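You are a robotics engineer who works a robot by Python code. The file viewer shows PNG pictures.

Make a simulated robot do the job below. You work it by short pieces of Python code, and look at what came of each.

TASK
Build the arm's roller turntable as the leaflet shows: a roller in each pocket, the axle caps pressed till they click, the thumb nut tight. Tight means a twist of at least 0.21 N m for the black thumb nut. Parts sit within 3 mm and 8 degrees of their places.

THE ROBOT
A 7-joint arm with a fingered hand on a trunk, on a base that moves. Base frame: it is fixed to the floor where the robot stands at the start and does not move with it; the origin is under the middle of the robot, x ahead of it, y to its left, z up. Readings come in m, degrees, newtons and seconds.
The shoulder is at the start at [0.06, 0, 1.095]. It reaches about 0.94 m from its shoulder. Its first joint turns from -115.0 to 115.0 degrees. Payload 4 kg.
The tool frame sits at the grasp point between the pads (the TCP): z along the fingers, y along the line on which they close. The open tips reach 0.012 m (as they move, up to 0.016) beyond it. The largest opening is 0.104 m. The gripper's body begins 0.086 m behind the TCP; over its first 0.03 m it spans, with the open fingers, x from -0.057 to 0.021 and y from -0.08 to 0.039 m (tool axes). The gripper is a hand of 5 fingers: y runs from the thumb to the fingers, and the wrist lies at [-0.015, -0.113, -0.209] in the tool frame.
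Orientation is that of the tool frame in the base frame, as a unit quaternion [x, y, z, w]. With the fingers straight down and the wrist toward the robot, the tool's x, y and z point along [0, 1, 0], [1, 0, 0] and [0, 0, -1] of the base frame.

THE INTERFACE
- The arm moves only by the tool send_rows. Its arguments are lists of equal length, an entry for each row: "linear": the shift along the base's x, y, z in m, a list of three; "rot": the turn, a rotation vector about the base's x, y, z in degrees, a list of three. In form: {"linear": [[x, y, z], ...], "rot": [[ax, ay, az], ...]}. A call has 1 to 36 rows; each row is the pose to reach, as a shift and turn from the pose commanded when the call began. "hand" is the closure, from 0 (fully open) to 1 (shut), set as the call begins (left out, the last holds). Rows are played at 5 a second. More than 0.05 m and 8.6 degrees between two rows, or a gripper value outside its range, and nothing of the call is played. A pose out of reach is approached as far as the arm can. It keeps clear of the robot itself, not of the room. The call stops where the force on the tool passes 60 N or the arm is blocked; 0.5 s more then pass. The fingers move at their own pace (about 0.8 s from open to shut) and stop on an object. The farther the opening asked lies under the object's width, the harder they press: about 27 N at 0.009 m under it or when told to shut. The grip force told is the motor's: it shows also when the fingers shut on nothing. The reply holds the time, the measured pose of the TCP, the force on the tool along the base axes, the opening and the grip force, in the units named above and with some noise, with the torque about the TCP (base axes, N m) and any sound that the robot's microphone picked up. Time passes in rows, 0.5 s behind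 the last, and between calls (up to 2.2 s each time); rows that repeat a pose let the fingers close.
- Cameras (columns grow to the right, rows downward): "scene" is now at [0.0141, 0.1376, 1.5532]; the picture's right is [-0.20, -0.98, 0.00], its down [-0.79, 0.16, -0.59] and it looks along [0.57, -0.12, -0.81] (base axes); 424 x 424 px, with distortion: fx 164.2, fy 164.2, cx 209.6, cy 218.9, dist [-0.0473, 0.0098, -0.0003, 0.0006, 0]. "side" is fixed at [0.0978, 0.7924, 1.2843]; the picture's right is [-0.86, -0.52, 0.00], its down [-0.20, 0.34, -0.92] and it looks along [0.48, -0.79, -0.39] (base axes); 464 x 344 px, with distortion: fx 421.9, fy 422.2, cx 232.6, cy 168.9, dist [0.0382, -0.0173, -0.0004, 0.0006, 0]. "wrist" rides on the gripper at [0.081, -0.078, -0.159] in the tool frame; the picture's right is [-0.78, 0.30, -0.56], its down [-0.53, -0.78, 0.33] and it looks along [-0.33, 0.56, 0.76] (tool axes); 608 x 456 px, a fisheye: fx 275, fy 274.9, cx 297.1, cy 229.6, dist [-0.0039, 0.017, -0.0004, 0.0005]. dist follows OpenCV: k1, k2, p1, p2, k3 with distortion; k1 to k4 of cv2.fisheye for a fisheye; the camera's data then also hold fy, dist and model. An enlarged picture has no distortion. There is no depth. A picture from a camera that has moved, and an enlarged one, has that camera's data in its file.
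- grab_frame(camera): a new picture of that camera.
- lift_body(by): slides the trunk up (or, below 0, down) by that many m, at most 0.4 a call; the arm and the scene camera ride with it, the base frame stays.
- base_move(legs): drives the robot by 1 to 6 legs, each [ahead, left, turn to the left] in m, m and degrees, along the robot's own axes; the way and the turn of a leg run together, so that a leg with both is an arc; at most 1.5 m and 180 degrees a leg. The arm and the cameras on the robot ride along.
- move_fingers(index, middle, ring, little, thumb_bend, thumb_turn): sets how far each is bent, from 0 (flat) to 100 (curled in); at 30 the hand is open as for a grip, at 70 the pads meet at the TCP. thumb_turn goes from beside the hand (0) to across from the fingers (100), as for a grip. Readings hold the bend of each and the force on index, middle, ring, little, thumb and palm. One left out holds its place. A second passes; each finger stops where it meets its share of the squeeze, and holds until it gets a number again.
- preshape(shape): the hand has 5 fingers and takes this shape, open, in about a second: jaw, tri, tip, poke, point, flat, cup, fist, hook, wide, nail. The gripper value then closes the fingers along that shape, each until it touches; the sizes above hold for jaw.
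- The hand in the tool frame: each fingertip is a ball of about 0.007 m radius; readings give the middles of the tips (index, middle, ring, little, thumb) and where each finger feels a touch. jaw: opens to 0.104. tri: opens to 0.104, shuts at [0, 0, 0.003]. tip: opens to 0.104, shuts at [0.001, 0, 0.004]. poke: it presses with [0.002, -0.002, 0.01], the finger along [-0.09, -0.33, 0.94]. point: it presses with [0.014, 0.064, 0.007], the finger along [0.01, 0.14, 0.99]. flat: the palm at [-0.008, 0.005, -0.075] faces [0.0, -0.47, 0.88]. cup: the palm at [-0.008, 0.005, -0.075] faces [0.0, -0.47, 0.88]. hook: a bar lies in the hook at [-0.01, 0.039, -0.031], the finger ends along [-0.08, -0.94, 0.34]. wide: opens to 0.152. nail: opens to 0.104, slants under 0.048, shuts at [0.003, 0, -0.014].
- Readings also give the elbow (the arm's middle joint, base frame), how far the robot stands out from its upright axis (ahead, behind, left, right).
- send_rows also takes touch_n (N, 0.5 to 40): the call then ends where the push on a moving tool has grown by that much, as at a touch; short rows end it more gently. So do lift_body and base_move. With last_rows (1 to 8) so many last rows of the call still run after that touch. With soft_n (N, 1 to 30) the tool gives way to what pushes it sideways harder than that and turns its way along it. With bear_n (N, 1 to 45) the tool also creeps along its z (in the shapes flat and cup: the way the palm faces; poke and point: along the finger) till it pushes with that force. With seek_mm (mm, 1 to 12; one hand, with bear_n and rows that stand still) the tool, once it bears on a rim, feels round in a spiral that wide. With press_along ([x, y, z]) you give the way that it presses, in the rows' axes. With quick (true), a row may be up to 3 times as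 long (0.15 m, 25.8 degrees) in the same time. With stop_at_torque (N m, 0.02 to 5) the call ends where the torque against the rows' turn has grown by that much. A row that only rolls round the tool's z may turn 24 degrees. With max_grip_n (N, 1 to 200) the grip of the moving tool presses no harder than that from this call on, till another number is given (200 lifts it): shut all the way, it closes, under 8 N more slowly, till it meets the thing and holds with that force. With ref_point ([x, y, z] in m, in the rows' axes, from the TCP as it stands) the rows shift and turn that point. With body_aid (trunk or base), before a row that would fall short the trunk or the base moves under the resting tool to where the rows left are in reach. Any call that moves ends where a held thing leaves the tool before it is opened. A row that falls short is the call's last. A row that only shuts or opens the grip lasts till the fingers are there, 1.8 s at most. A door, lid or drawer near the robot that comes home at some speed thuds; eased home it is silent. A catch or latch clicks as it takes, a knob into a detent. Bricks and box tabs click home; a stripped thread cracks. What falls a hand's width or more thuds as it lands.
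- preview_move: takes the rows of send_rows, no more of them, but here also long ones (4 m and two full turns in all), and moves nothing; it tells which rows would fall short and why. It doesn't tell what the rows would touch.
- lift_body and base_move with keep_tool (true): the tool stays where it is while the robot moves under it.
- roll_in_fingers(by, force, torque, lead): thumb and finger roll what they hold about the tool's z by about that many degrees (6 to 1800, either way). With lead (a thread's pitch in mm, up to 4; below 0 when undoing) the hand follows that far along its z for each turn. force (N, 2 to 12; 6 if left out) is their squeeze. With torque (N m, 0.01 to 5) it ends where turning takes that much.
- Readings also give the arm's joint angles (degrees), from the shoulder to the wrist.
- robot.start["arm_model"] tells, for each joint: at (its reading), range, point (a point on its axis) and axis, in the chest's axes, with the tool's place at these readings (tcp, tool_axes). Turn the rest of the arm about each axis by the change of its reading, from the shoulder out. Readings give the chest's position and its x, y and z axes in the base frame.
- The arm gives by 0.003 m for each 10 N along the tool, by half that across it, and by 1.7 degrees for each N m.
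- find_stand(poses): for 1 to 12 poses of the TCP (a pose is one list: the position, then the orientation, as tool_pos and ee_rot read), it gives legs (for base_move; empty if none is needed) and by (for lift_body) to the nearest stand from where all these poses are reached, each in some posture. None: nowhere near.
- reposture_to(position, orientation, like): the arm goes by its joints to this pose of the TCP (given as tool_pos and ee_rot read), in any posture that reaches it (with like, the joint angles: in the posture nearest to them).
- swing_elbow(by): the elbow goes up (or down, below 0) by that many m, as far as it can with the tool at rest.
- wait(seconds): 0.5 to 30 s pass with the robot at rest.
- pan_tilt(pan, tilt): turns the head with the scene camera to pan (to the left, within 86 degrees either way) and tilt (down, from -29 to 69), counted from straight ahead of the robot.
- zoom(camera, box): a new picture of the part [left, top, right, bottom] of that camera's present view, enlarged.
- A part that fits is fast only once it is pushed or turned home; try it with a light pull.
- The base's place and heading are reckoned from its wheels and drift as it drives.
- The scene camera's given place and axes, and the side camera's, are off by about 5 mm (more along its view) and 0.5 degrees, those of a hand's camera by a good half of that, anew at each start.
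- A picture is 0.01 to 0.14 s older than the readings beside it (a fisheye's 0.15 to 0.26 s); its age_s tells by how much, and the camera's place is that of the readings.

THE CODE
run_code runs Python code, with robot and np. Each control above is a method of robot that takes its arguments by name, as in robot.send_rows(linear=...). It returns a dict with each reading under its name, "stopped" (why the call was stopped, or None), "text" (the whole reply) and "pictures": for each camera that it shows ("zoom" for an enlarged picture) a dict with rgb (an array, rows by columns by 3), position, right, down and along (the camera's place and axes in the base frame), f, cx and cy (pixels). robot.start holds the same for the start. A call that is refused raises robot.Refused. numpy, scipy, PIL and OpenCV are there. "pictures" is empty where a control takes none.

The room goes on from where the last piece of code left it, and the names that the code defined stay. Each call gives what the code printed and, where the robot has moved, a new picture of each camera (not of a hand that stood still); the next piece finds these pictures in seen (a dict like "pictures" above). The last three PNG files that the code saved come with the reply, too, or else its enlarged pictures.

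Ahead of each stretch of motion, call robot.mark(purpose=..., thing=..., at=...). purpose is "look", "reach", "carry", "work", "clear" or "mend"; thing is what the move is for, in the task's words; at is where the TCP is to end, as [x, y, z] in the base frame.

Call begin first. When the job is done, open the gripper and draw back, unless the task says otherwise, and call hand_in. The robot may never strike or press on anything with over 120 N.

Request:
begin()

```text
The code runs in /workdir/runs/start0.
time_s: 0.0
tool_pos: [0.2823, -0.2915, 1.143]
ee_rot: [0.707, 0.707, -0.001, 0.0]
ft_force: [-0.4, 0.4, -0.2]
moment: [-0.03, 0.02, -0.01]
gripper_width: 0.1033
gripper_force: 0.2
shape: jaw
bend: [30.0, 30.0, 30.0, 30.0, 30.0, 97.0]
finger forces: [0.0, 0.0, 0.1, 0.1, 0.0, 0.1]
fingertips: [[0.0066, 0.0579, 0.0029], [-0.0112, 0.0584, 0.0044], [-0.0286, 0.0586, 0.0006], [-0.0428, 0.0571, -0.0194], [-0.0003, -0.0591, 0.0022]]
joint angles: [61.7, -1.9, -8.6, 107.3, 38.0, 65.9, -83.7]
elbow: [0.0527, 0.0086, 1.4426]
trunk travel left (down, up): [-0.675, 0.315]
robot x, y, heading: [-0.0023, -0.0024, -0.2]
stands out: [0.358, 0.276, 0.276, 0.355]
chest position: [0.0006, -0.0, 1.0952]
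chest axes: [[1.0, 0.0, -0.0003], [0.0, 1.0, 0.0], [0.0003, 0.0, 1.0]]
head pan, tilt: [-11.7, 54.1]
at 0 s; pictures: scene, wrist, side
```

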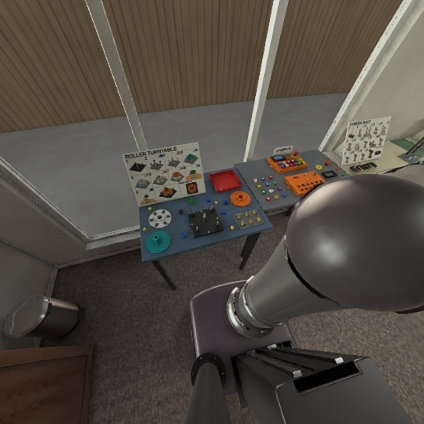

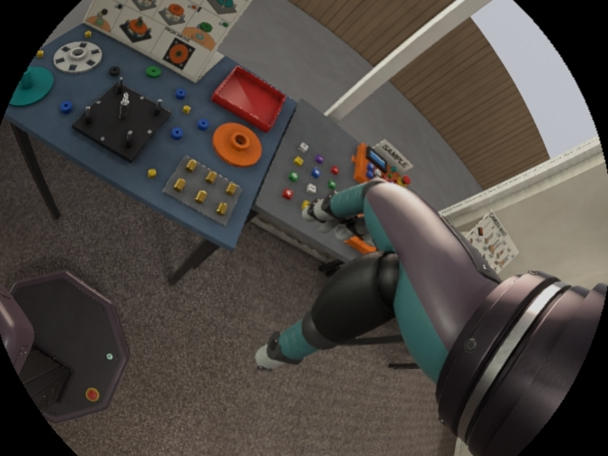

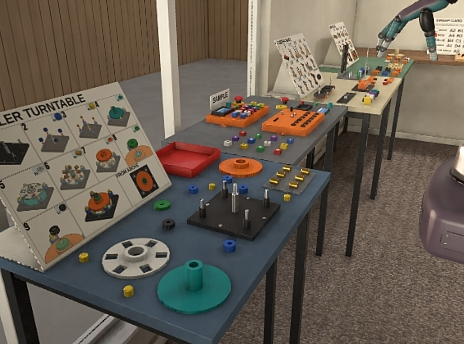

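```python
from PIL import Image
import os
print(os.getcwd())
print({k:v for k,v in robot.start.items() if k not in('pictures','text')})
def Z(cam,box,name):
    r=robot.zoom(camera=cam,box=box)
    p=r['pictures']['zoom']
    Image.fromarray(p['rgb']).save(name)
    print(name,p['rgb'].shape,{k:v for k,v in p.items() if k!='rgb'})
    return p
z1=Z('scene',[120,135,210,215],'z1.png')
z2=Z('side',[0,80,170,275],'z2.png')
z3=Z('scene',[130,160,275,270],'z3.png')
```

```text
/workdir/runs/start0
{'stopped': None, 'time_s': 0.0, 'tool_pos': [0.2823, -0.2915, 1.143], 'ee_rot': [0.707, 0.707, -0.001, 0.0], 'ft_force': [-0.4, 0.4, -0.2], 'moment': [-0.03, 0.02, -0.01], 'gripper_width': 0.1033, 'gripper_force': 0.2, 'shape': 'jaw', 'bend': [30.0, 30.0, 30.0, 30.0, 30.0, 97.0], 'finger forces': [0.0, 0.0, 0.1, 0.1, 0.0, 0.1], 'fingertips': [[0.0066, 0.0579, 0.0029], [-0.0112, 0.0584, 0.0044], [-0.0286, 0.0586, 0.0006], [-0.0428, 0.0571, -0.0194], [-0.0003, -0.0591, 0.0022]], 'joint angles': [61.7, -1.9, -8.6, 107.3, 38.0, 65.9, -83.7], 'elbow': [0.0527, 0.0086, 1.4426], 'trunk travel left (down, up)': [-0.675, 0.315], 'robot x, y, heading': [-0.0023, -0.0024, -0.2], 'stands out': [0.358, 0.276, 0.276, 0.355], 'chest position': [0.0006, -0.0, 1.0952], 'chest axes': [[1.0, 0.0, -0.0003], [0.0, 1.0, 0.0], [0.0003, 0.0, 1.0]], 'head pan, tilt': [-11.7, 54.1], 'arm_model': {'at': [61.7, -1.92, -8.64, 107.3, 38.03, 65.91, -83.69], 'range': [[-112.0, 112.0], [-18.0, 155.0], [-147.0, 147.0], [2.0, 152.0], [-164.0, 164.0], [-115.0, 115.0], [-172.0, 172.0]], 'point': [[0.0597, 0.0, -0.0999], [0.0597, 0.0, 0.0001], [0.058, 0.0031, 0.1051], [0.054, 0.0103, 0.3499], [0.0905, -0.0913, 0.3202], [0.168, -0.3073, 0.257], [0.2101, -0.3073, 0.2011]], 'axis': [[0.0003, 0.0, -1.0], [0.8805, 0.474, 0.0003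], [-0.0161, 0.0294, 0.9994], [0.9417, 0.3364, 0.0053], [0.3256, -0.9074, -0.2656], [0.7938, 0.1098, 0.5981], [0.6018, -0.0001, -0.7987]], 'slides': [False, False, False, False, False, False, False], 'tcp': [0.2815, -0.2923, 0.0477], 'tool_axes': [[0.0001, 1.0, 0.0], [1.0, -0.0001, 0.0], [0.0, 0.0, -1.0]]}}
z1.png (424, 424, 3) {'position': array([0.0141, 0.1376, 1.5532]), 'right': array([-2.022e-01, -9.793e-01,  1.000e-04]), 'down': array([-0.793 ,  0.1637, -0.5868]), 'along': array([ 0.5747, -0.1187, -0.8097]), 'f': 754.0, 'cx': 421.9, 'cy': 418.3, 'age_s': 0.018}
z2.png (348, 464, 3) {'position': array([0.0978, 0.7924, 1.2843]), 'right': array([-0.8564, -0.5162,  0.    ]), 'down': array([-0.202 ,  0.3351, -0.9203]), 'along': array([ 0.4751, -0.7882, -0.3913]), 'f': 755.4, 'cx': 420.2, 'cy': 158.5, 'age_s': 0.066}
z3.png (424, 424, 3) {'position': array([0.0141, 0.1376, 1.5532]), 'right': array([-2.022e-01, -9.793e-01,  1.000e-04]), 'down': array([-0.793 ,  0.1637, -0.5868]), 'along': array([ 0.5747, -0.1187, -0.8097]), 'f': 473.0, 'cx': 233.2, 'cy': 223.3, 'age_s': 0.018}
at 0 s; pictures: z1.png, z2.png, z3.png
```

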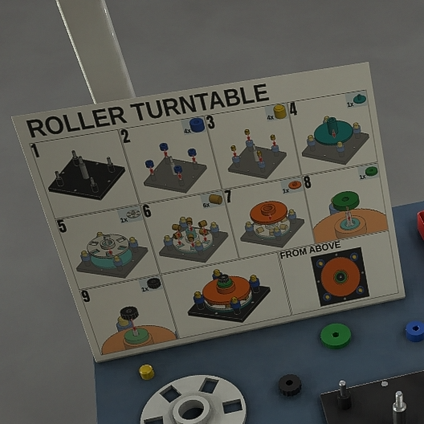

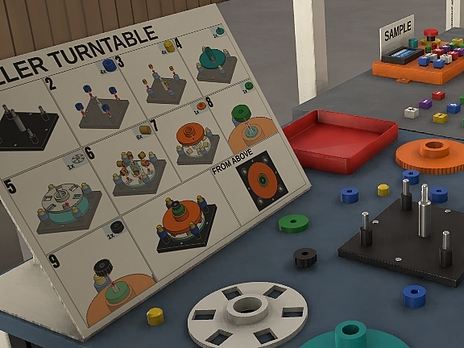

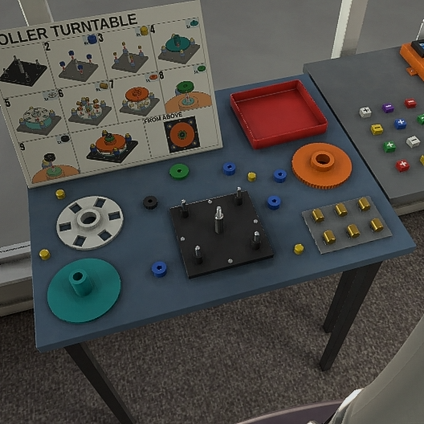

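```python
def Zs(cam,box,name,scale=2):
    r=robot.zoom(camera=cam,box=box)
    p=r['pictures']['zoom']
    im=Image.fromarray(p['rgb']); im=im.resize((im.width*scale,im.height*scale),Image.LANCZOS); im.save(name)
    return p
a=Zs('side',[0,112,76,172],'z1.png')
a=Zs('side',[50,100,126,160],'z2.png')
a=Zs('side',[5,160,85,220],'z3.png')
```

```text
at 0 s; pictures: z1.png, z2.png, z3.png
```

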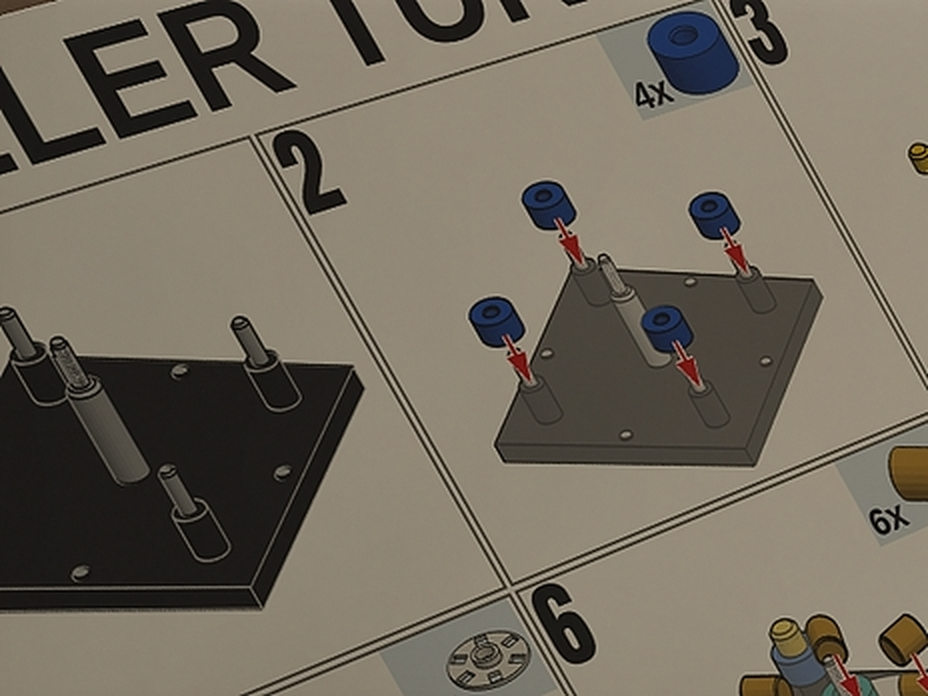

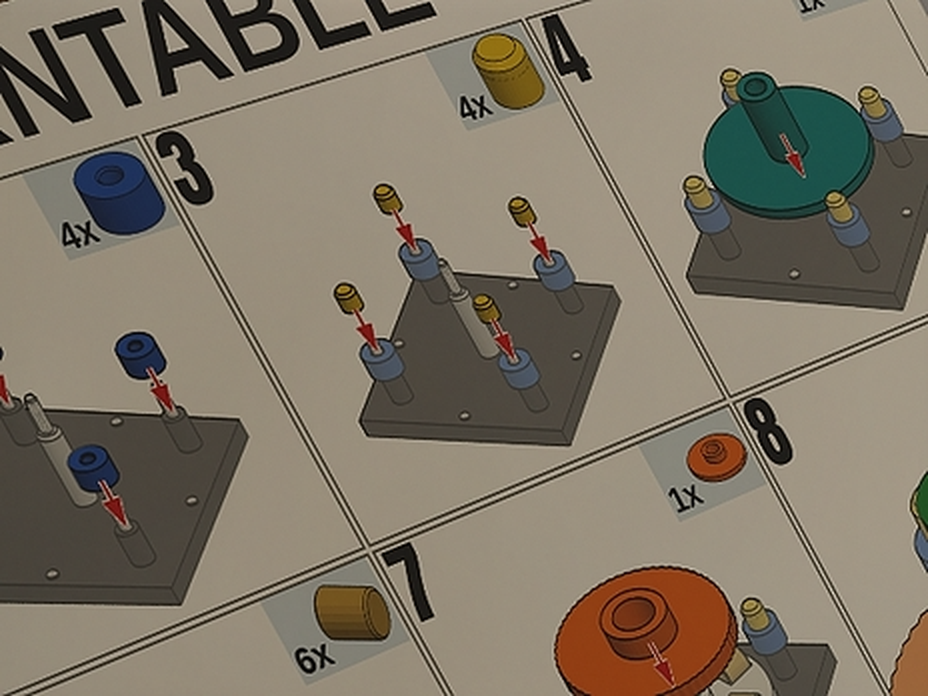

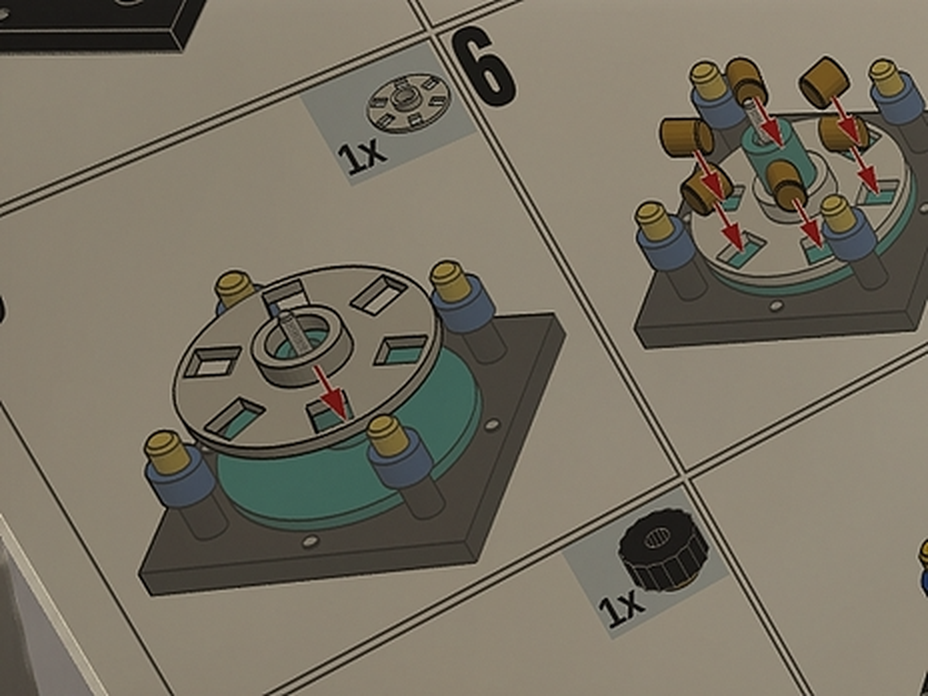

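```python
a=Zs('side',[75,135,155,195],'z1.png')
a=Zs('side',[20,200,100,260],'z2.png')
a=Zs('side',[75,165,160,230],'z3.png')
```

```text
at 0 s; pictures: z1.png, z2.png, z3.png
```

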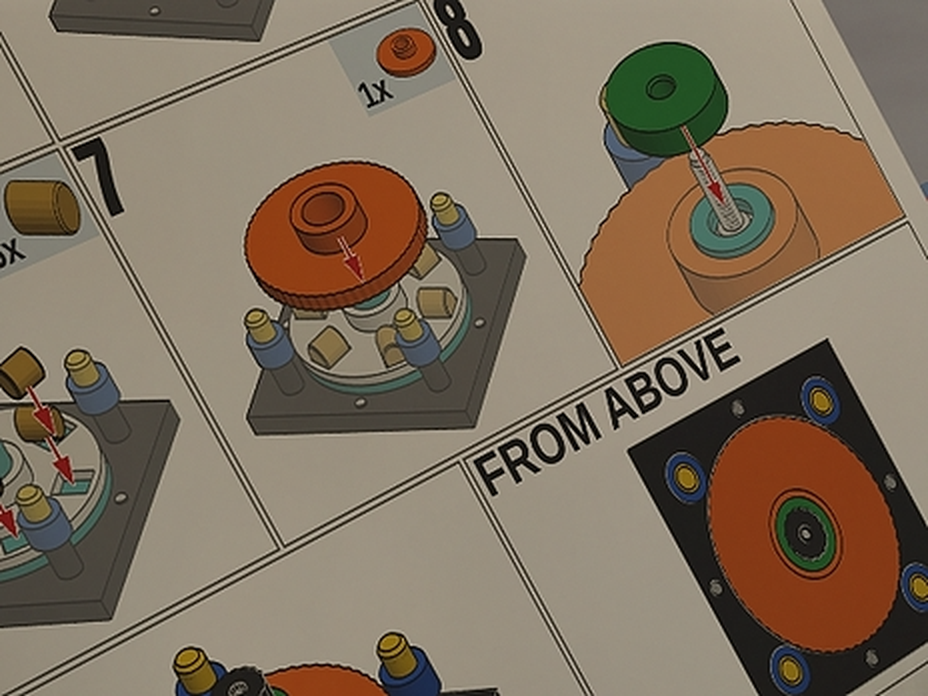

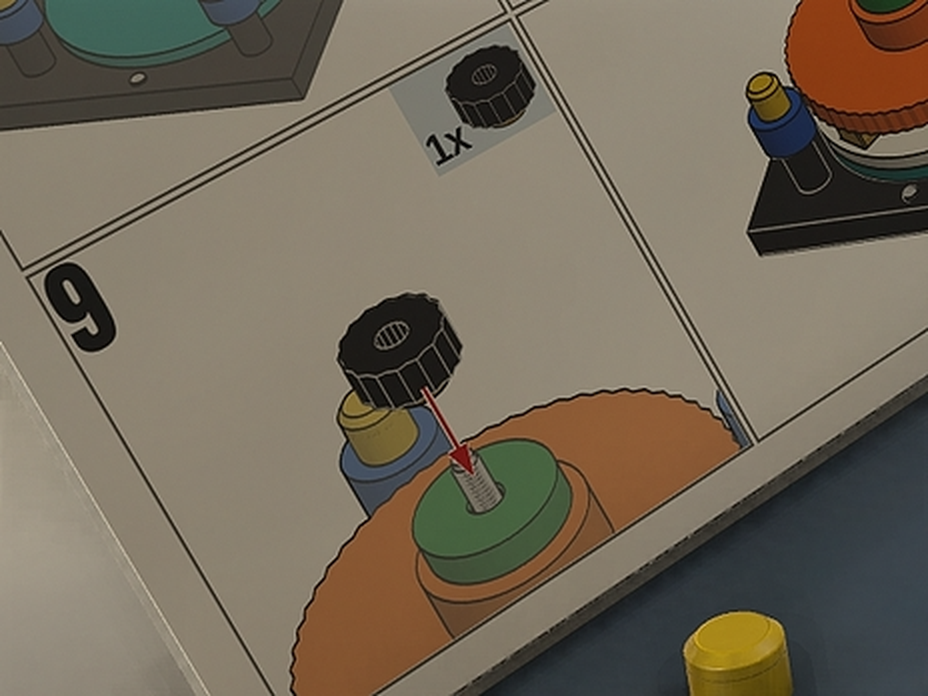

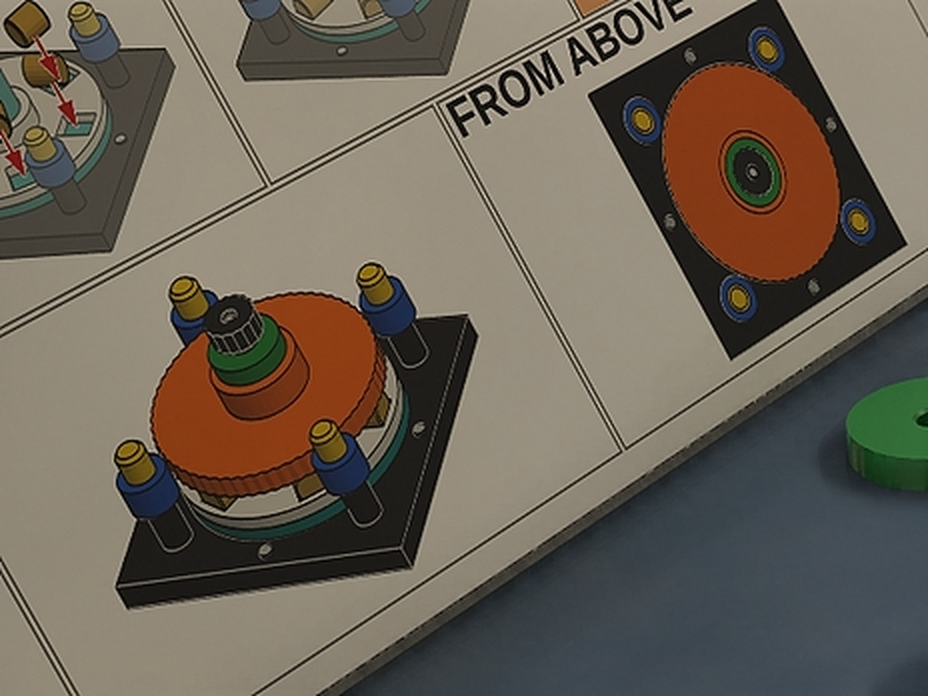

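```python
a=Zs('side',[180,165,290,250],'z1.png')
a=Zs('side',[70,225,240,330],'z2.png')
a=Zs('side',[210,145,325,215],'z3.png')
```

```text
at 0 s; pictures: z1.png, z2.png, z3.png
```

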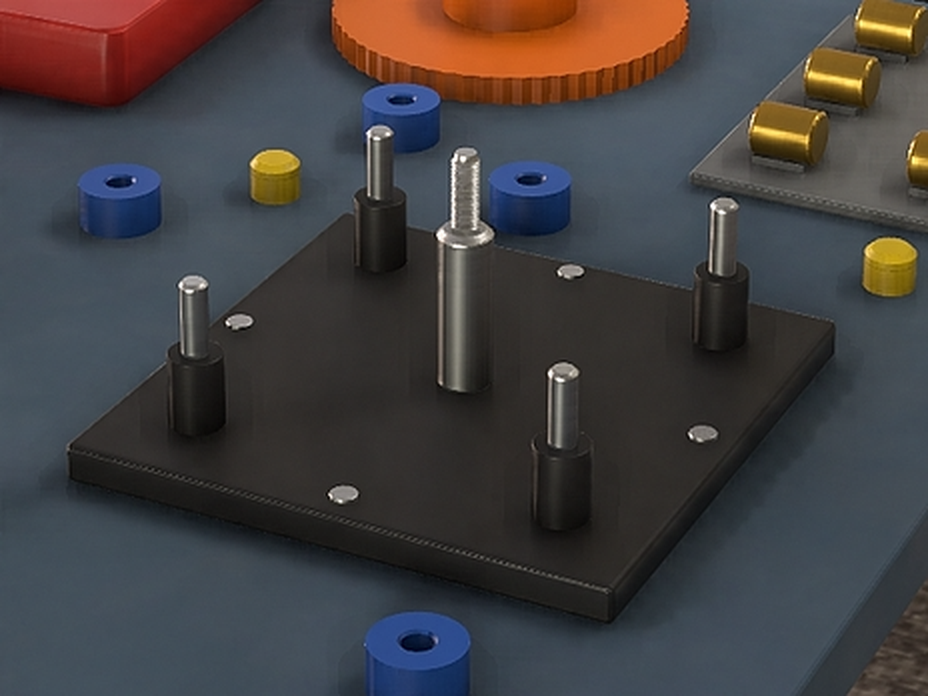

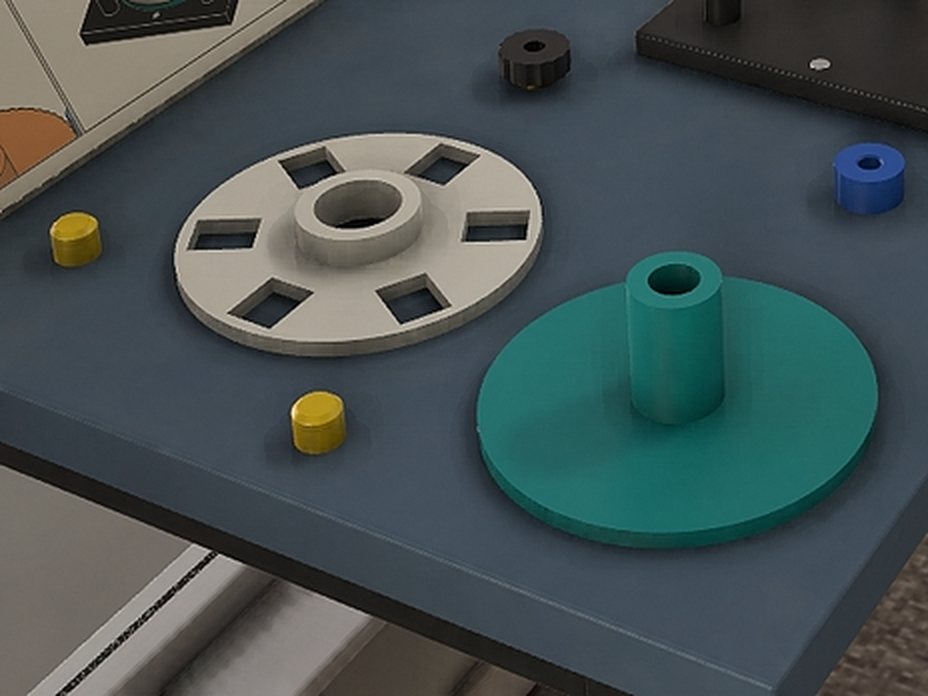

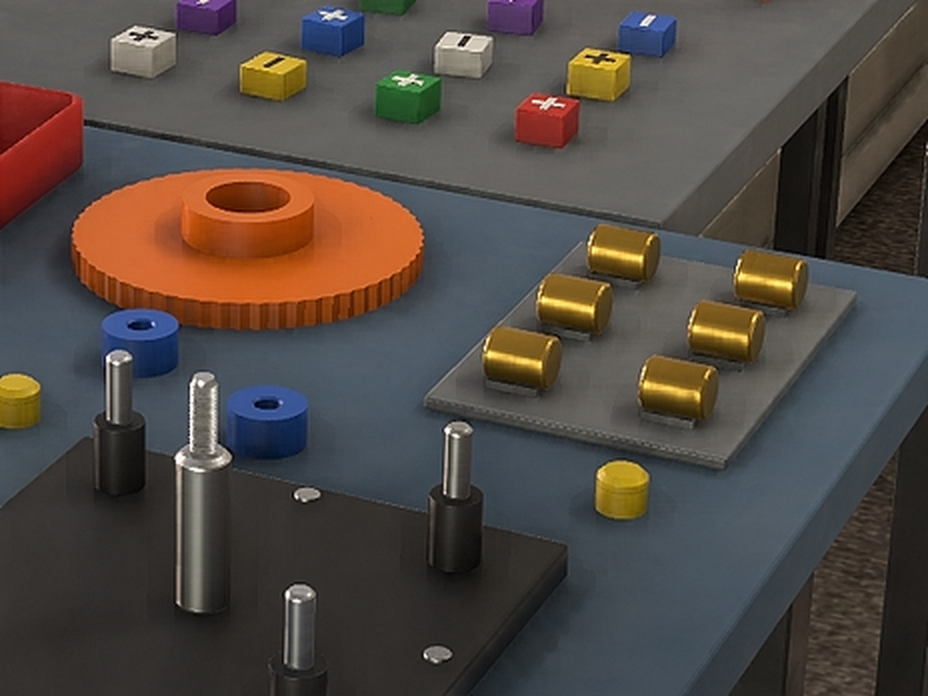

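```python
a=Zs('scene',[135,190,205,260],'z1.png')
a=Zs('scene',[172,180,242,250],'z2.png')
a=Zs('scene',[205,175,275,245],'z3.png')
```

```text
at 0 s; pictures: z1.png, z2.png, z3.png
```

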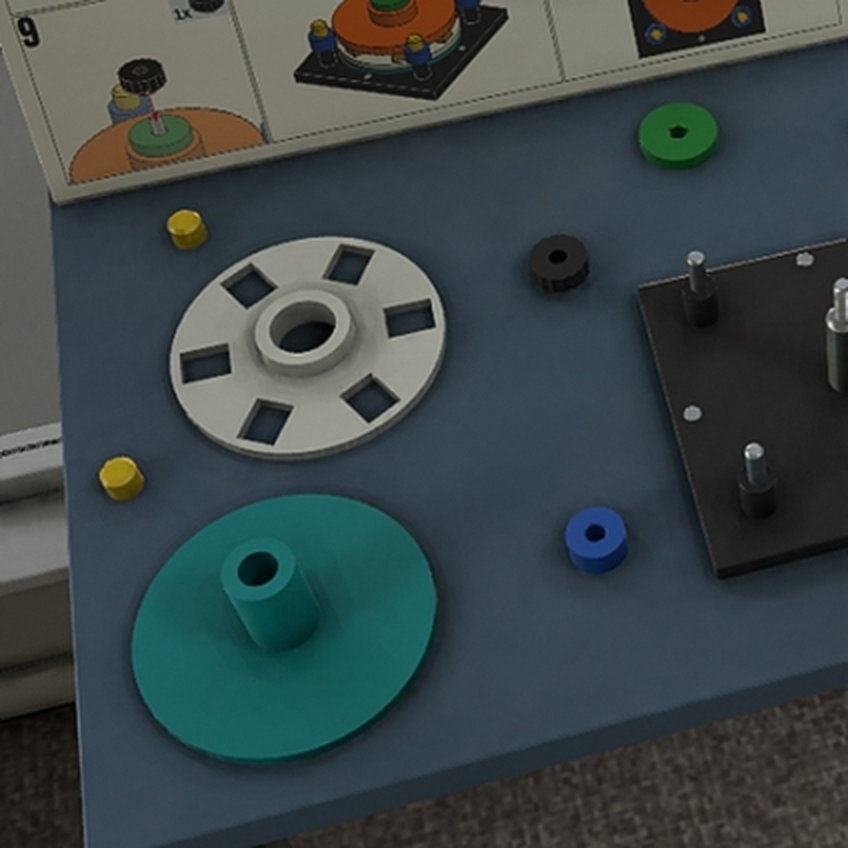

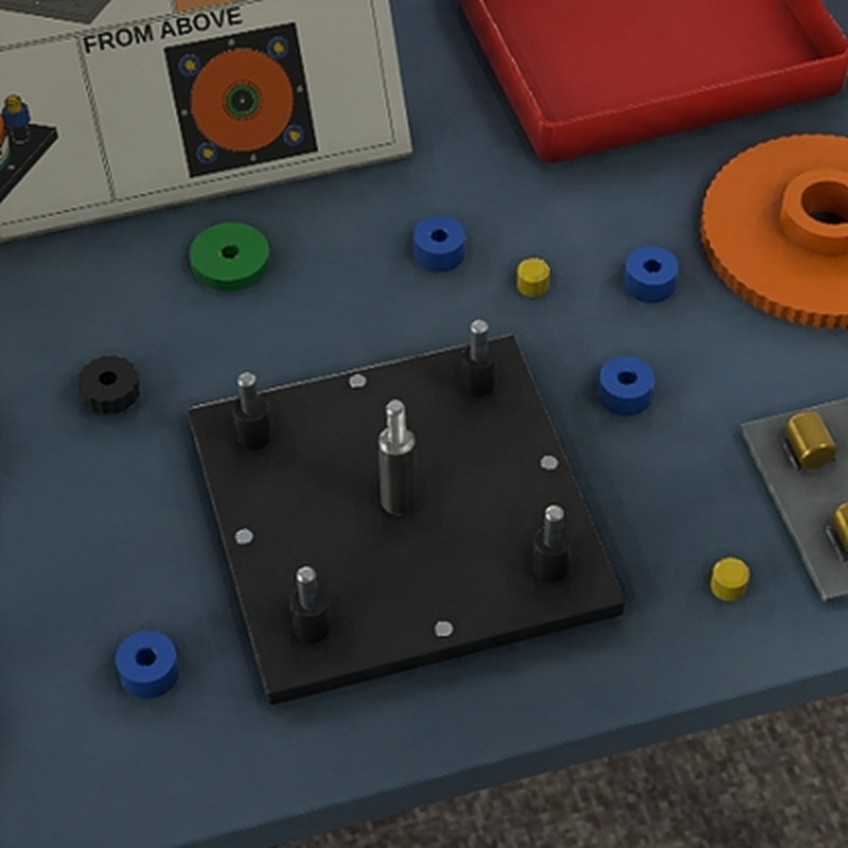

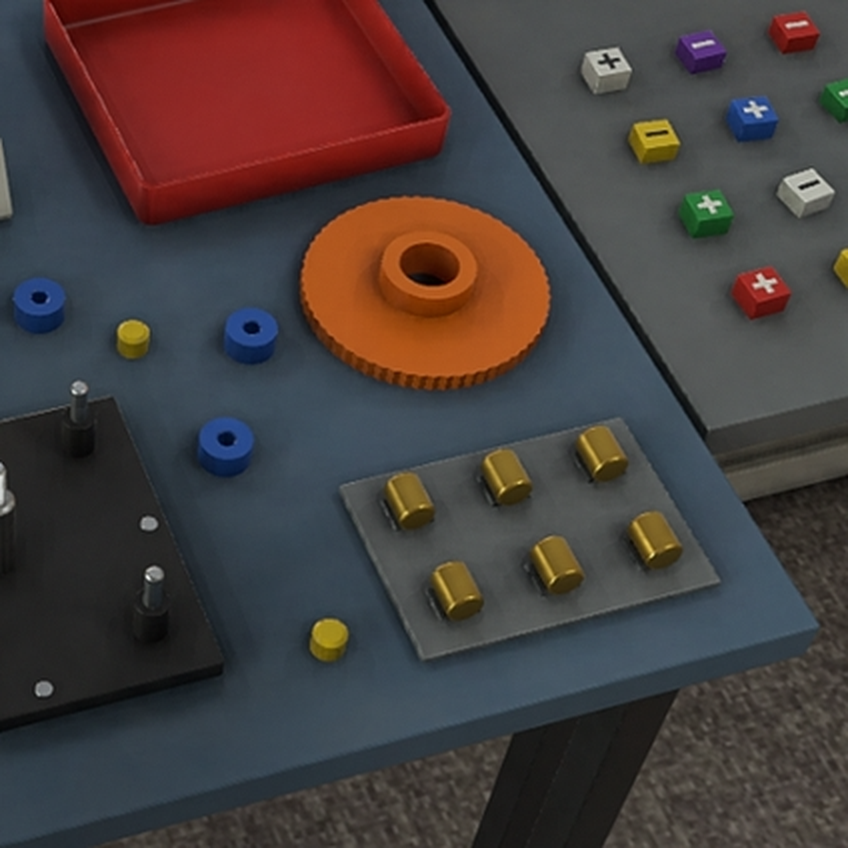

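```python
import cv2, pickle
from scipy.spatial.transform import Rotation as Rot
from scipy.optimize import least_squares
np.set_printoptions(precision=4,suppress=True,linewidth=160)
def zoomp(cam,box):
    return robot.zoom(camera=cam,box=box)['pictures']['zoom']
def ray(p,u,v,s=1):
    # u,v in picture scaled by s
    u=(u+0.5)/s-0.5; v=(v+0.5)/s-0.5
    d=p['along']+p['right']*(u-p['cx'])/p['f']+p['down']*(v-p['cy'])/p['f']
    return np.array(p['position']),d/np.linalg.norm(d)
def tri(rays):
    A=np.zeros((3,3));b=np.zeros(3)
    for o,d in rays:
        M=np.eye(3)-np.outer(d,d);A+=M;b+=M@o
    X=np.linalg.solve(A,b)
    return X,[np.linalg.norm((np.eye(3)-np.outer(d,d))@(X-o)) for o,d in rays]
sA=zoomp('side',[180,165,290,250]); cB=zoomp('scene',[172,180,242,250])
PA=dict(pFL=(193,283),pFR=(380,132),pNR=(723,204),pNL=(563,370),pC=(465,154),sF=(238,321),sR=(570,271),sN=(703,433),sL=(343,493),cFL=(67,447),cFR=(347,213),cNR=(835,322),cNL=(612,592),b1=(119,181),b2=(401,100),b3=(530,180),b4=(417,642),y1=(275,160),y2=(890,250))
PB=dict(pFL=(247,379),pFR=(479,326),pNR=(554,512),pNL=(306,573),pC=(395,406),sF=(357,381),sR=(549,463),sN=(443,629),sL=(243,537),cFL=(189,409),cFR=(514,336),cNR=(623,603),cNL=(270,694),b1=(439,235),b2=(652,266),b3=(627,378),b4=(146,657),y1=(533,270),y2=(730,572))
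for k in PA:
    X,e=tri([ray(sA,*PA[k],2),ray(cB,*PB[k],2)])
    print(k,X,np.array(e)*1000)
print({k:(v if k!='rgb' else 0) for k,v in robot.start['pictures']['wrist'].items()})
w=zoomp('wrist',[60,50,190,170]); 
Image.fromarray(w['rgb']).resize((1216,912),Image.LANCZOS).save('z1.png')
print({k:(v if k!='rgb' else v.shape) for k,v in w.items()})
w2=zoomp('wrist',[140,70,290,240]); 
Image.fromarray(w2['rgb']).resize((1216,912),Image.LANCZOS).save('z2.png')
```

```text
pFL [0.581  0.1176 0.8575] [2.7388 2.7388]
pFR [0.5903 0.0086 0.8571] [2.4831 2.4831]
pNR [ 0.4823 -0.0013  0.8566] [2.4895 2.4895]
pNL [0.4727 0.1079 0.8572] [2.5654 2.5654]
pC [0.5317 0.0582 0.884 ] [2.4891 2.4891]
sF [0.603  0.0652 0.8162] [3.0034 3.0034]
sR [ 0.5377 -0.0136  0.8153] [2.8085 2.8085]
sN [0.4596 0.0522 0.8154] [2.8061 2.8061]
sL [0.5249 0.131  0.8163] [3.0586 3.0586]
cFL [0.604  0.1458 0.814 ] [2.9441 2.9441]
cFR [ 0.6169 -0.0147  0.8138] [2.9497 2.9497]
cNR [ 0.458  -0.0285  0.8133] [2.8511 2.8511]
cNL [0.4447 0.1309 0.8123] [2.9285 2.9285]
b1 [0.6865 0.0085 0.817 ] [2.9293 2.9293]
b2 [ 0.6451 -0.0916  0.8161] [2.7029 2.7029]
b3 [ 0.5789 -0.0616  0.8155] [2.7361 2.7361]
b4 [0.4716 0.1807 0.8161] [3.0885 3.0885]
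y1 [ 0.6558 -0.0331  0.815 ] [2.9569 2.9569]
y2 [ 0.4638 -0.0793  0.8134] [2.6221 2.6221]
{'position': array([ 0.2042, -0.2112,  1.301 ]), 'right': array([ 0.296, -0.776,  0.557]), 'down': array([-0.7772, -0.5346, -0.3317]), 'along': array([ 0.5553, -0.3347, -0.7614]), 'f': 275.0, 'cx': 297.1, 'cy': 229.6, 'fy': 274.9, 'dist': array([-0.0039,  0.017 , -0.0004,  0.0005]), 'model': 'fisheye', 'age_s': 0.174, 'rgb': 0}
{'position': array([ 0.2042, -0.2112,  1.301 ]), 'right': array([ 0.296, -0.776,  0.557]), 'down': array([-0.7772, -0.5346, -0.3317]), 'along': array([ 0.5553, -0.3347, -0.7614]), 'f': 599.0, 'cx': 858.1, 'cy': 698.6, 'age_s': 0.174, 'rgb': (608, 608, 3)}
at 0 s; pictures: z1.png, z2.png
```

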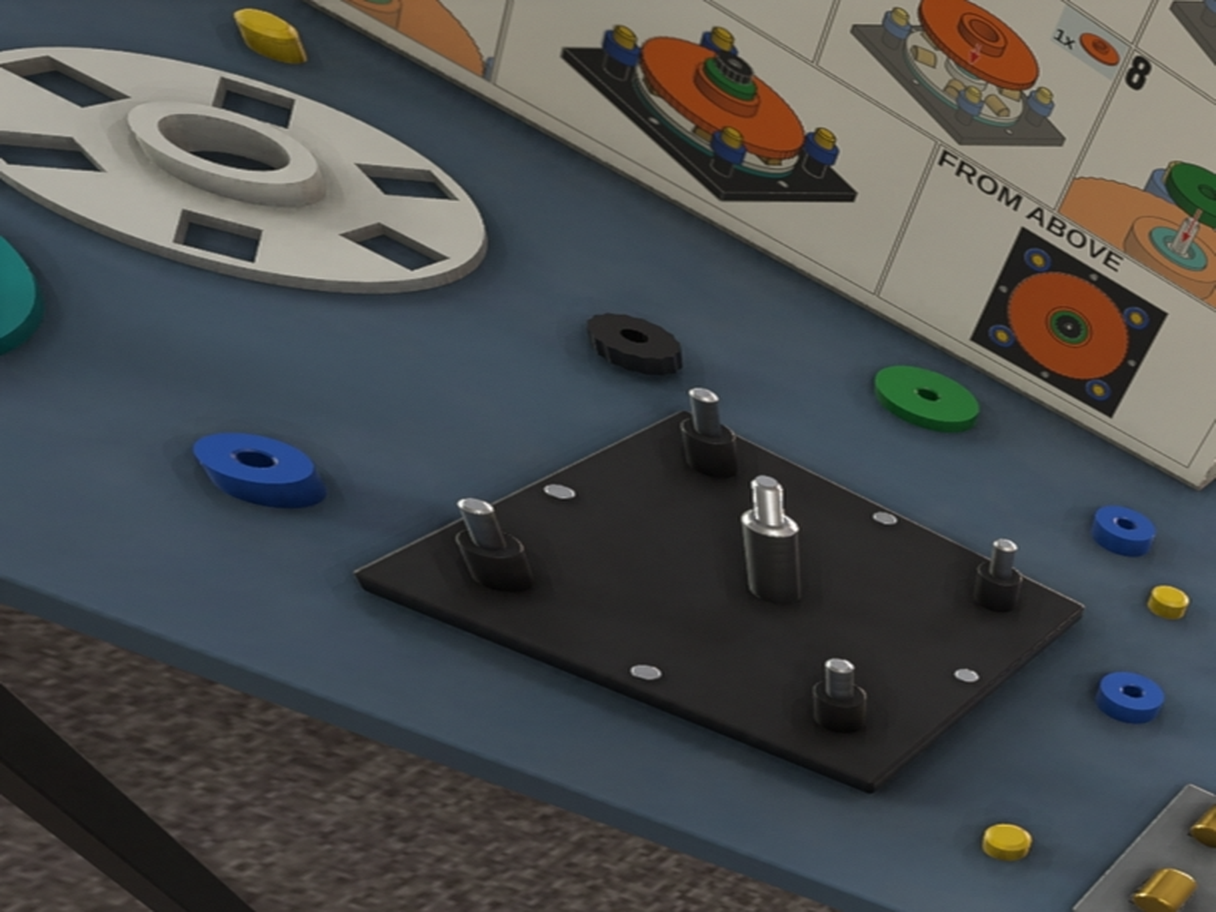

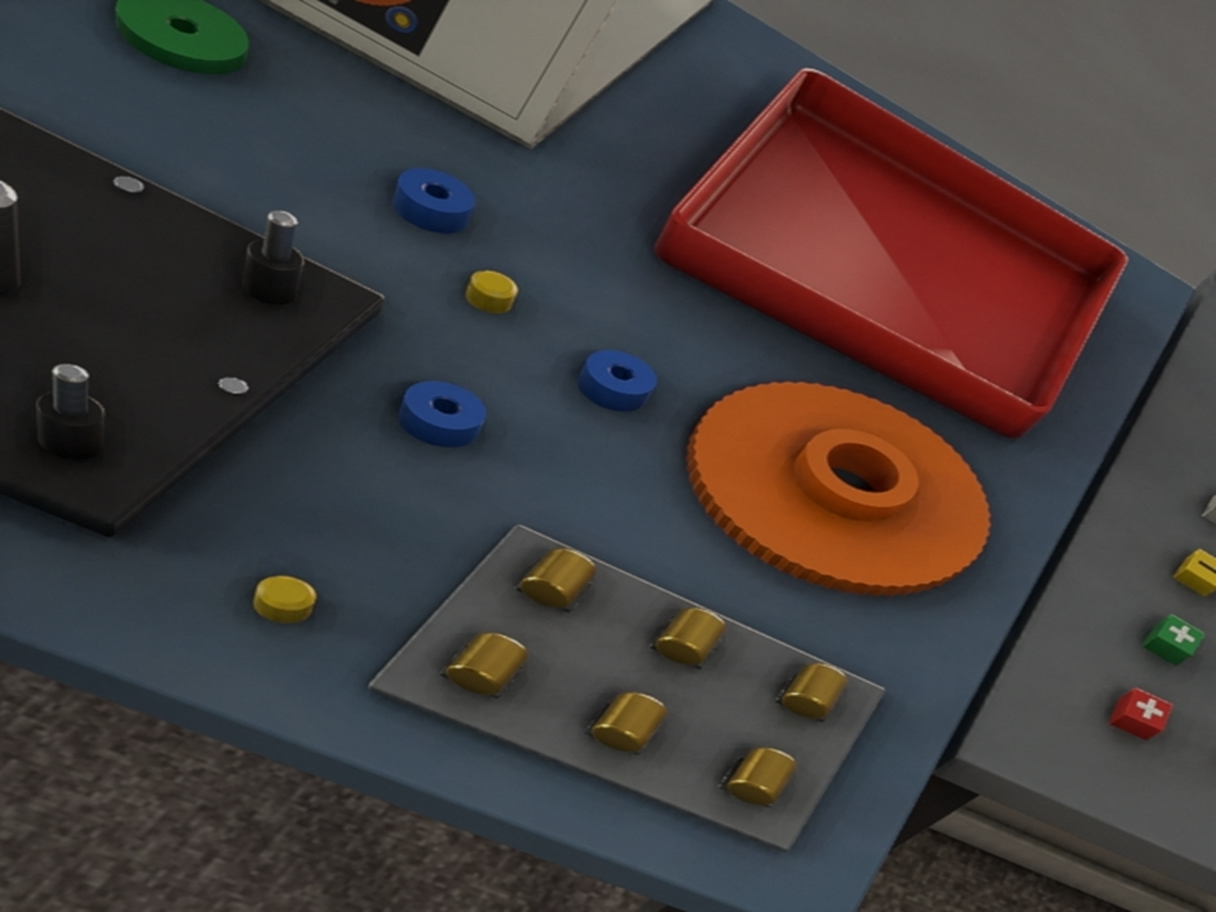

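```python
def camR(p):
    R=np.array([p['right'],p['down'],p['along']]).T
    U,_,Vt=np.linalg.svd(R); return U@Vt
def nrm(p,u,v,sx=1,sy=None):
    sy=sy or sx
    u=(u+0.5)/sx-0.5; v=(v+0.5)/sy-0.5
    return np.array([(u-p['cx'])/p['f'],(v-p['cy'])/p['f'],1.0])
OBS=[]  # cam, R, t, dir(cam), name, sigma(rad)
def addobs(cam,p,pts,sx=1,sy=None,spx=0.7):
    for k,(u,v) in pts.items():
        d=nrm(p,u,v,sx,sy); n=np.linalg.norm(d)
        OBS.append((cam,camR(p),np.array(p['position']),d/n,k,spx/p['f']/n))
addobs('side',sA,PA,2); addobs('scene',cB,PB,2)
PW=dict(pFL=(703,396),pFR=(1004,546),pNR=(839,666),pNL=(476,507),pC=(767,484),sF=(885,518),sR=(966,675),sN=(646,672),sL=(560,491),cFL=(683,411),cFR=(1083,607),cNL=(357,574),b1=(1126,523),b3=(1133,691),b4=(255,458),y1=(1169,596),y2=(1007,838),nut=(634,336),green=(928,394),cage=(224,142))
addobs('wrist',w,PW,2,1.5,spx=1.0)
addobs('wrist',w2,dict(b1=(437,191),b2=(622,373),b3=(445,405),y1=(492,284),y2=(284,593),pFR=(282,219),pNR=(70,373),sF=(128,184),sR=(233,385),green=(184,25),orange=(864,467),tFL=(521,526),tFR=(884,688),tNR=(788,846),tNL=(370,685)),2,1.5,spx=1.0)
sL_=zoomp('side',[70,225,240,330]); sR_=zoomp('side',[210,145,325,215])
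cL_=zoomp('scene',[135,190,205,260]); cR_=zoomp('scene',[205,175,275,245])
addobs('side',sL_,dict(nut=(534,46),cage=(357,203),teal=(674,279),y3=(75,224),y4=(318,405),b4=(870,162)),2)
addobs('scene',cL_,dict(nut=(557,257),cage=(303,327),teal=(258,568),y3=(184,222),y4=(119,471),green=(678,131)),2)
addobs('side',sR_,dict(orange=(247,197),tFL=(424,400),tNL=(724,463),tNR=(857,291),b2=(141,325),b3=(267,404)),2)
addobs('scene',cR_,dict(orange=(429,263),tFL=(340,485),tFR=(621,417),tNR=(720,579),tNL=(421,657)),2)
CAM={'side':np.zeros(6),'scene':np.zeros(6),'wrist':np.zeros(6)}
PRI={'side':np.r_[[np.radians(.35)]*3,.0035,.0035,.007],'scene':np.r_[[np.radians(.35)]*3,.0035,.0035,.007],'wrist':np.r_[[np.radians(.2)]*3,.002,.002,.003]}
def corr(cam,R,t,c=None):
    c=CAM[cam] if c is None else c
    return R@Rot.from_rotvec(c[:3]).as_matrix(), t+R@c[3:]
def BA(fixed={},extra=None,verbose=True):
    names=sorted({o[4] for o in OBS if o[4] not in fixed})
    names=[n for n in names if sum(o[4]==n for o in OBS)>=2]
    X0=[]
    for n in names:
        rs=[]
        for cam,R,t,d,k,s in OBS:
            if k==n:
                R2,t2=corr(cam,R,t); rs.append((t2,R2@d))
        X0.append(tri(rs)[0])
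    cams=list(CAM)
    obs=[o for o in OBS if o[4] in names or o[4] in fixed]
    def unpack(x):
        C={c:x[6*i:6*i+6] for i,c in enumerate(cams)}
        P=dict(zip(names,x[18:].reshape(-1,3))); P.update(fixed); return C,P
    def res(x):
        C,P=unpack(x); r=[]
        RC={c:Rot.from_rotvec(C[c][:3]).as_matrix() for c in cams}
        for cam,R,t,d,k,s in obs:
            q=RC[cam].T@(R.T@(P[k]-t)-C[cam][3:]); q=q/np.linalg.norm(q)
            r+=list((q-d)/s)
        for c in cams: r+=list(C[c]/PRI[c])
        if extra: r+=list(extra(P))
        return np.array(r)
    x0=np.r_[np.concatenate([CAM[c] for c in cams]),np.ravel(X0)]
    s=least_squares(res,x0,loss='soft_l1',f_scale=2,x_scale=0.001)
    C,P=unpack(s.x)
    for c in cams: CAM[c]=C[c].copy()
    r=res(s.x)[:3*len(obs)].reshape(-1,3)
    if verbose:
        for c in cams: print(c,np.degrees(C[c][:3]),C[c][3:]*1000)
        print('rms',np.sqrt((r**2).sum(1).mean()/2),[(o[0],o[4],round(float(np.linalg.norm(e)),1)) for o,e in zip(obs,r) if np.linalg.norm(e)>2.5])
    return P
def level(P):
    r=[]
    for g in (['pFL','pFR','pNR','pNL'],['sF','sR','sN','sL'],['b1','b2','b3','b4'],['y1','y2','y3','y4'],['cFL','cFR','cNR','cNL'],['tFL','tFR','tNR','tNL']):
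        z=np.array([P[k][2] for k in g]); r+=list((z-z.mean())/0.0003)
    return r
P=BA(extra=level)
for k,v in P.items(): print(k,v)
```

```text
side [ 0.0611 -0.2482 -0.2089] [-1.0814  0.8654  0.0046]
scene [0.6221 0.2381 0.0166] [ 1.5763 -1.8321  2.7566]
wrist [-0.1046  0.033  -0.1029] [-0.4262  0.3527 -1.3637]
rms 0.35196056135027465 []
b1 [ 0.7042 -0.002   0.8104]
b2 [ 0.6616 -0.1033  0.8103]
b3 [ 0.5937 -0.072   0.8102]
b4 [0.4838 0.1735 0.8105]
cFL [0.619  0.1378 0.8076]
cFR [ 0.6328 -0.0251  0.8077]
cNL [0.4562 0.1235 0.8074]
cNR [ 0.4706 -0.0384  0.8077]
cage [0.6226 0.2959 0.8142]
green [0.7202 0.1046 0.8044]
nut [0.6424 0.1738 0.8121]
orange [ 0.6774 -0.2015  0.8202]
pC [0.5449 0.0497 0.8793]
pFL [0.5953 0.1095 0.8521]
pFR [ 0.6049 -0.0009  0.852 ]
pNL [0.4848 0.1001 0.8521]
pNR [ 0.4945 -0.0102  0.8521]
sF [0.6183 0.056  0.8101]
sL [0.5386 0.1228 0.8102]
sN [0.4718 0.0436 0.8101]
sR [ 0.5515 -0.0232  0.8101]
tFL [ 0.5623 -0.1217  0.7998]
tFR [ 0.5753 -0.2707  0.8   ]
tNL [ 0.4589 -0.1294  0.7999]
tNR [ 0.4724 -0.2796  0.8002]
teal [0.4716 0.3099 0.8472]
y1 [ 0.6725 -0.044   0.8086]
y2 [ 0.4759 -0.0895  0.8085]
y3 [0.7049 0.3525 0.8087]
y4 [0.5607 0.3801 0.8086]
at 0 s; pictures: 022_zoom.png, 023_zoom.png, 024_zoom.png
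```

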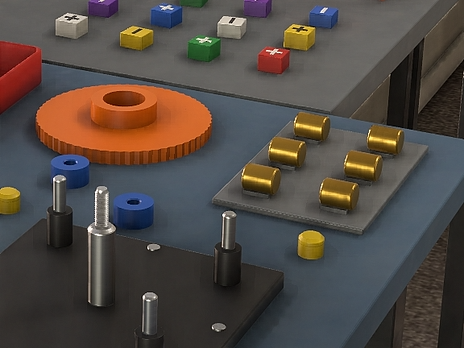

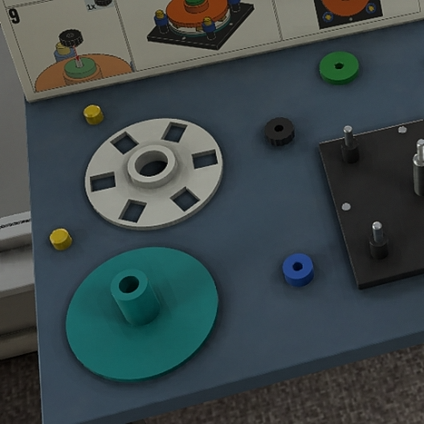

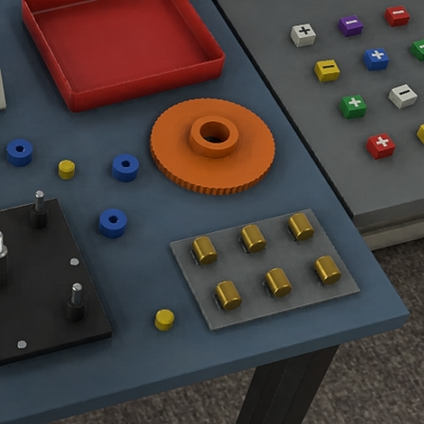

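```python
from scipy.ndimage import map_coordinates, gaussian_filter
class View:
    def __init__(s,cam,p):
        s.cam=cam; s.p=p; s.rgb=p['rgb']; s.Rn=camR(p); s.tn=np.array(p['position']); s.f=p['f']; s.cx=p['cx']; s.cy=p['cy']; s.fish=(p.get('model')=='fisheye'); s.dist=p.get('dist')
    def pose(s): return corr(s.cam,s.Rn,s.tn)
    def proj(s,X):
        R,t=s.pose(); q=(np.atleast_2d(X)-t)@R
        x=q[:,0]/q[:,2]; y=q[:,1]/q[:,2]
        if s.fish:
            rr=np.hypot(q[:,0],q[:,1]); th=np.arctan2(rr,q[:,2]); k=s.dist
            td=th*(1+k[0]*th**2+k[1]*th**4+k[2]*th**6+k[3]*th**8)
            x=q[:,0]/rr*td; y=q[:,1]/rr*td
        elif s.dist is not None and np.any(s.dist):
            k=s.dist; r2=x*x+y*y; g=1+k[0]*r2+k[1]*r2*r2
            x,y=x*g+2*k[2]*x*y+k[3]*(r2+2*x*x), y*g+k[2]*(r2+2*y*y)+2*k[3]*x*y
        return np.c_[x*s.f+s.cx,y*s.f+s.cy]
    def ray(s,u,v,sc=1):
        R,t=s.pose(); d=R@nrm(s.p,u,v,sc); return t,d/np.linalg.norm(d)
    def onz(s,u,v,z,sc=1):
        t,d=s.ray(u,v,sc); return t+d*(z-t[2])/d[2]
FULL={}
def full(cam):
    FULL[cam]=View(cam,robot.grab_frame(camera=cam)['pictures'][cam]); return FULL[cam]
def look(cam,X,half=0.03,fresh=True):
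    V=full(cam) if fresh or cam not in FULL else FULL[cam]
    uv=V.proj(X)[0]; R,t=V.pose(); h=half/np.linalg.norm(np.array(X)-t)*V.f
    H,W=V.rgb.shape[:2]
    hmin={'side':29,'scene':35,'wrist':38}[cam]; h=max(h,hmin)
    hx=h*(W/H if cam=='side' else 1)
    b=[max(0,uv[0]-hx),max(0,uv[1]-h),min(W,uv[0]+hx),min(H,uv[1]+h)]
    return View(cam,zoomp(cam,[int(round(x)) for x in b]))
def circ(c,r,z=None,n=72):
    a=np.linspace(0,2*np.pi,n+1); z=c[2] if z is None else z
    return np.c_[c[0]+r*np.cos(a),c[1]+r*np.sin(a),np.full(n+1,z)]
def show(V,name,curves=(),pts=(),sc=2,col=(255,0,255),gain=1.0):
    im=np.array(Image.fromarray(V.rgb).resize((V.rgb.shape[1]*sc,V.rgb.shape[0]*sc),Image.BICUBIC))
    if gain!=1: im=(255*(im/255.)**(1/gain)).astype(np.uint8)
    for c in curves:
        uv=(V.proj(c)+0.5)*sc-0.5
        for q in uv:
            if np.all(np.abs(q)<1e4): cv2.circle(im,(int(q[0]*16),int(q[1]*16)),12,col,-1,cv2.LINE_AA,4)
    for p_ in pts:
        q=(V.proj(p_)[0]+0.5)*sc-0.5
        if np.all(np.abs(q)<1e4): cv2.drawMarker(im,(int(round(q[0])),int(round(q[1]))),(0,255,0),cv2.MARKER_CROSS,11,1)
    if name: Image.fromarray(im).save(name)
    return im
VsA=View('side',sA);VsL=View('side',sL_);VsR=View('side',sR_)
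def width(V,uL,uR,X,sc=2):
    # diameter of a vertical cylinder about X from its left and right silhouette pixels
    out=[]
    for u in (uL,uR):
        t,d=V.ray(*u,sc); n=np.cross(d,[0,0,1]); n/=np.linalg.norm(n); out.append((X-t)@n)
    return abs(out[0]-out[1])*1000
def zfront(V,u,X,r,sc=2):
    t,d=V.ray(*u,sc); h=np.linalg.norm(d[:2]); s=((X[:2]-t[:2])@d[:2]/h-r)/h
    return (t+s*d)[2]
print('blue',width(VsA,(79,205),(162,205),P['b1']),'hole',width(VsA,(401,642),(436,642),P['b4']),'bottom',zfront(VsA,(121,238),P['b1'],.0125))
print('cap',width(VsA,(863,272),(917,272),P['y2']),'bottom',zfront(VsA,(889,297),P['y2'],.008))
print('pin',width(VsA,(548,410),(578,410),P['pNL']),'post',width(VsA,(532,480),(592,480),P['pNL']),'shoulder',zfront(VsA,(562,459),P['pNL'],.008),'bot',zfront(VsA,(560,530),P['pNL'],.008))
print('centre',width(VsA,(437,310),(492,310),P['pC']),'thread',width(VsA,(451,195),(480,195),P['pC']),'shoulder',zfront(VsA,(465,250),P['pC'],.008),'bot',zfront(VsA,(464,393),P['pC'],.008))
print('teal',width(VsL,(477,415),(879,395),P['teal']),'hub',width(VsL,(628,330),(723,330),P['teal']),'bore',width(VsL,(647,279),(701,279),P['teal']),'disc top',zfront(VsL,(679,424),P['teal'],.014),'bottom',zfront(VsL,(685,548),P['teal'],.058))
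print('cage',width(VsL,(174,255),(544,222),P['cage']),'hub',width(VsL,(295,222),(423,215),P['cage']),'bore',width(VsL,(313,206),(403,200),P['cage']),'disc top',zfront(VsL,(362,265),P['cage'],.02),'bottom',zfront(VsL,(368,354),P['cage'],.058))
print('nut',width(VsL,(499,62),(571,62),P['nut']),'bot',zfront(VsL,(536,86),P['nut'],.014))
print('orange',width(VsR,(71,245),(425,245),P['orange']),'hub',width(VsR,(181,220),(314,220),P['orange']),'bore',width(VsR,(205,197),(290,197),P['orange']),'disc top',zfront(VsR,(248,257),P['orange'],.022),'bottom',zfront(VsR,(248,330),P['orange'],.06))
V=look('side',P['nut'],0.02); show(V,'z1.png',gain=1.6)
V=look('side',P['green'],0.02); show(V,'z2.png',gain=1.3); Vg=V
V=look('side',P['y4'],0.02); show(V,'z3.png',gain=1.0)
```

```text
blue 26.315303825998278 hole 8.659869040501103 bottom 0.7964691706201369
cap 16.41375196542744 bottom 0.7964953491831299
pin 7.819580750872054 post 15.780342858366492 shoulder 0.8303867457837322 bot 0.8090405412000256
centre 15.49221084865604 thread 8.051449628362638 shoulder 0.8537885966731642 bot 0.8087780103229009
teal 128.71564394132085 hub 30.047062623417915 bore 16.907503551901645 disc top 0.8018691184131903 bottom 0.7910984121030602
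cage 128.928747596831 hub 44.427976046470576 bore 31.19149738375402 disc top 0.8016597715450506 bottom 0.7919040387561178
nut 28.6332961262519 bot 0.8018486591459966
orange 129.1932201937915 hub 48.454761466375466 bore 30.88367402758692 disc top 0.8057612585706649 bottom 0.7940812810208016
at 0 s; pictures: z1.png, z2.png, z3.png
```

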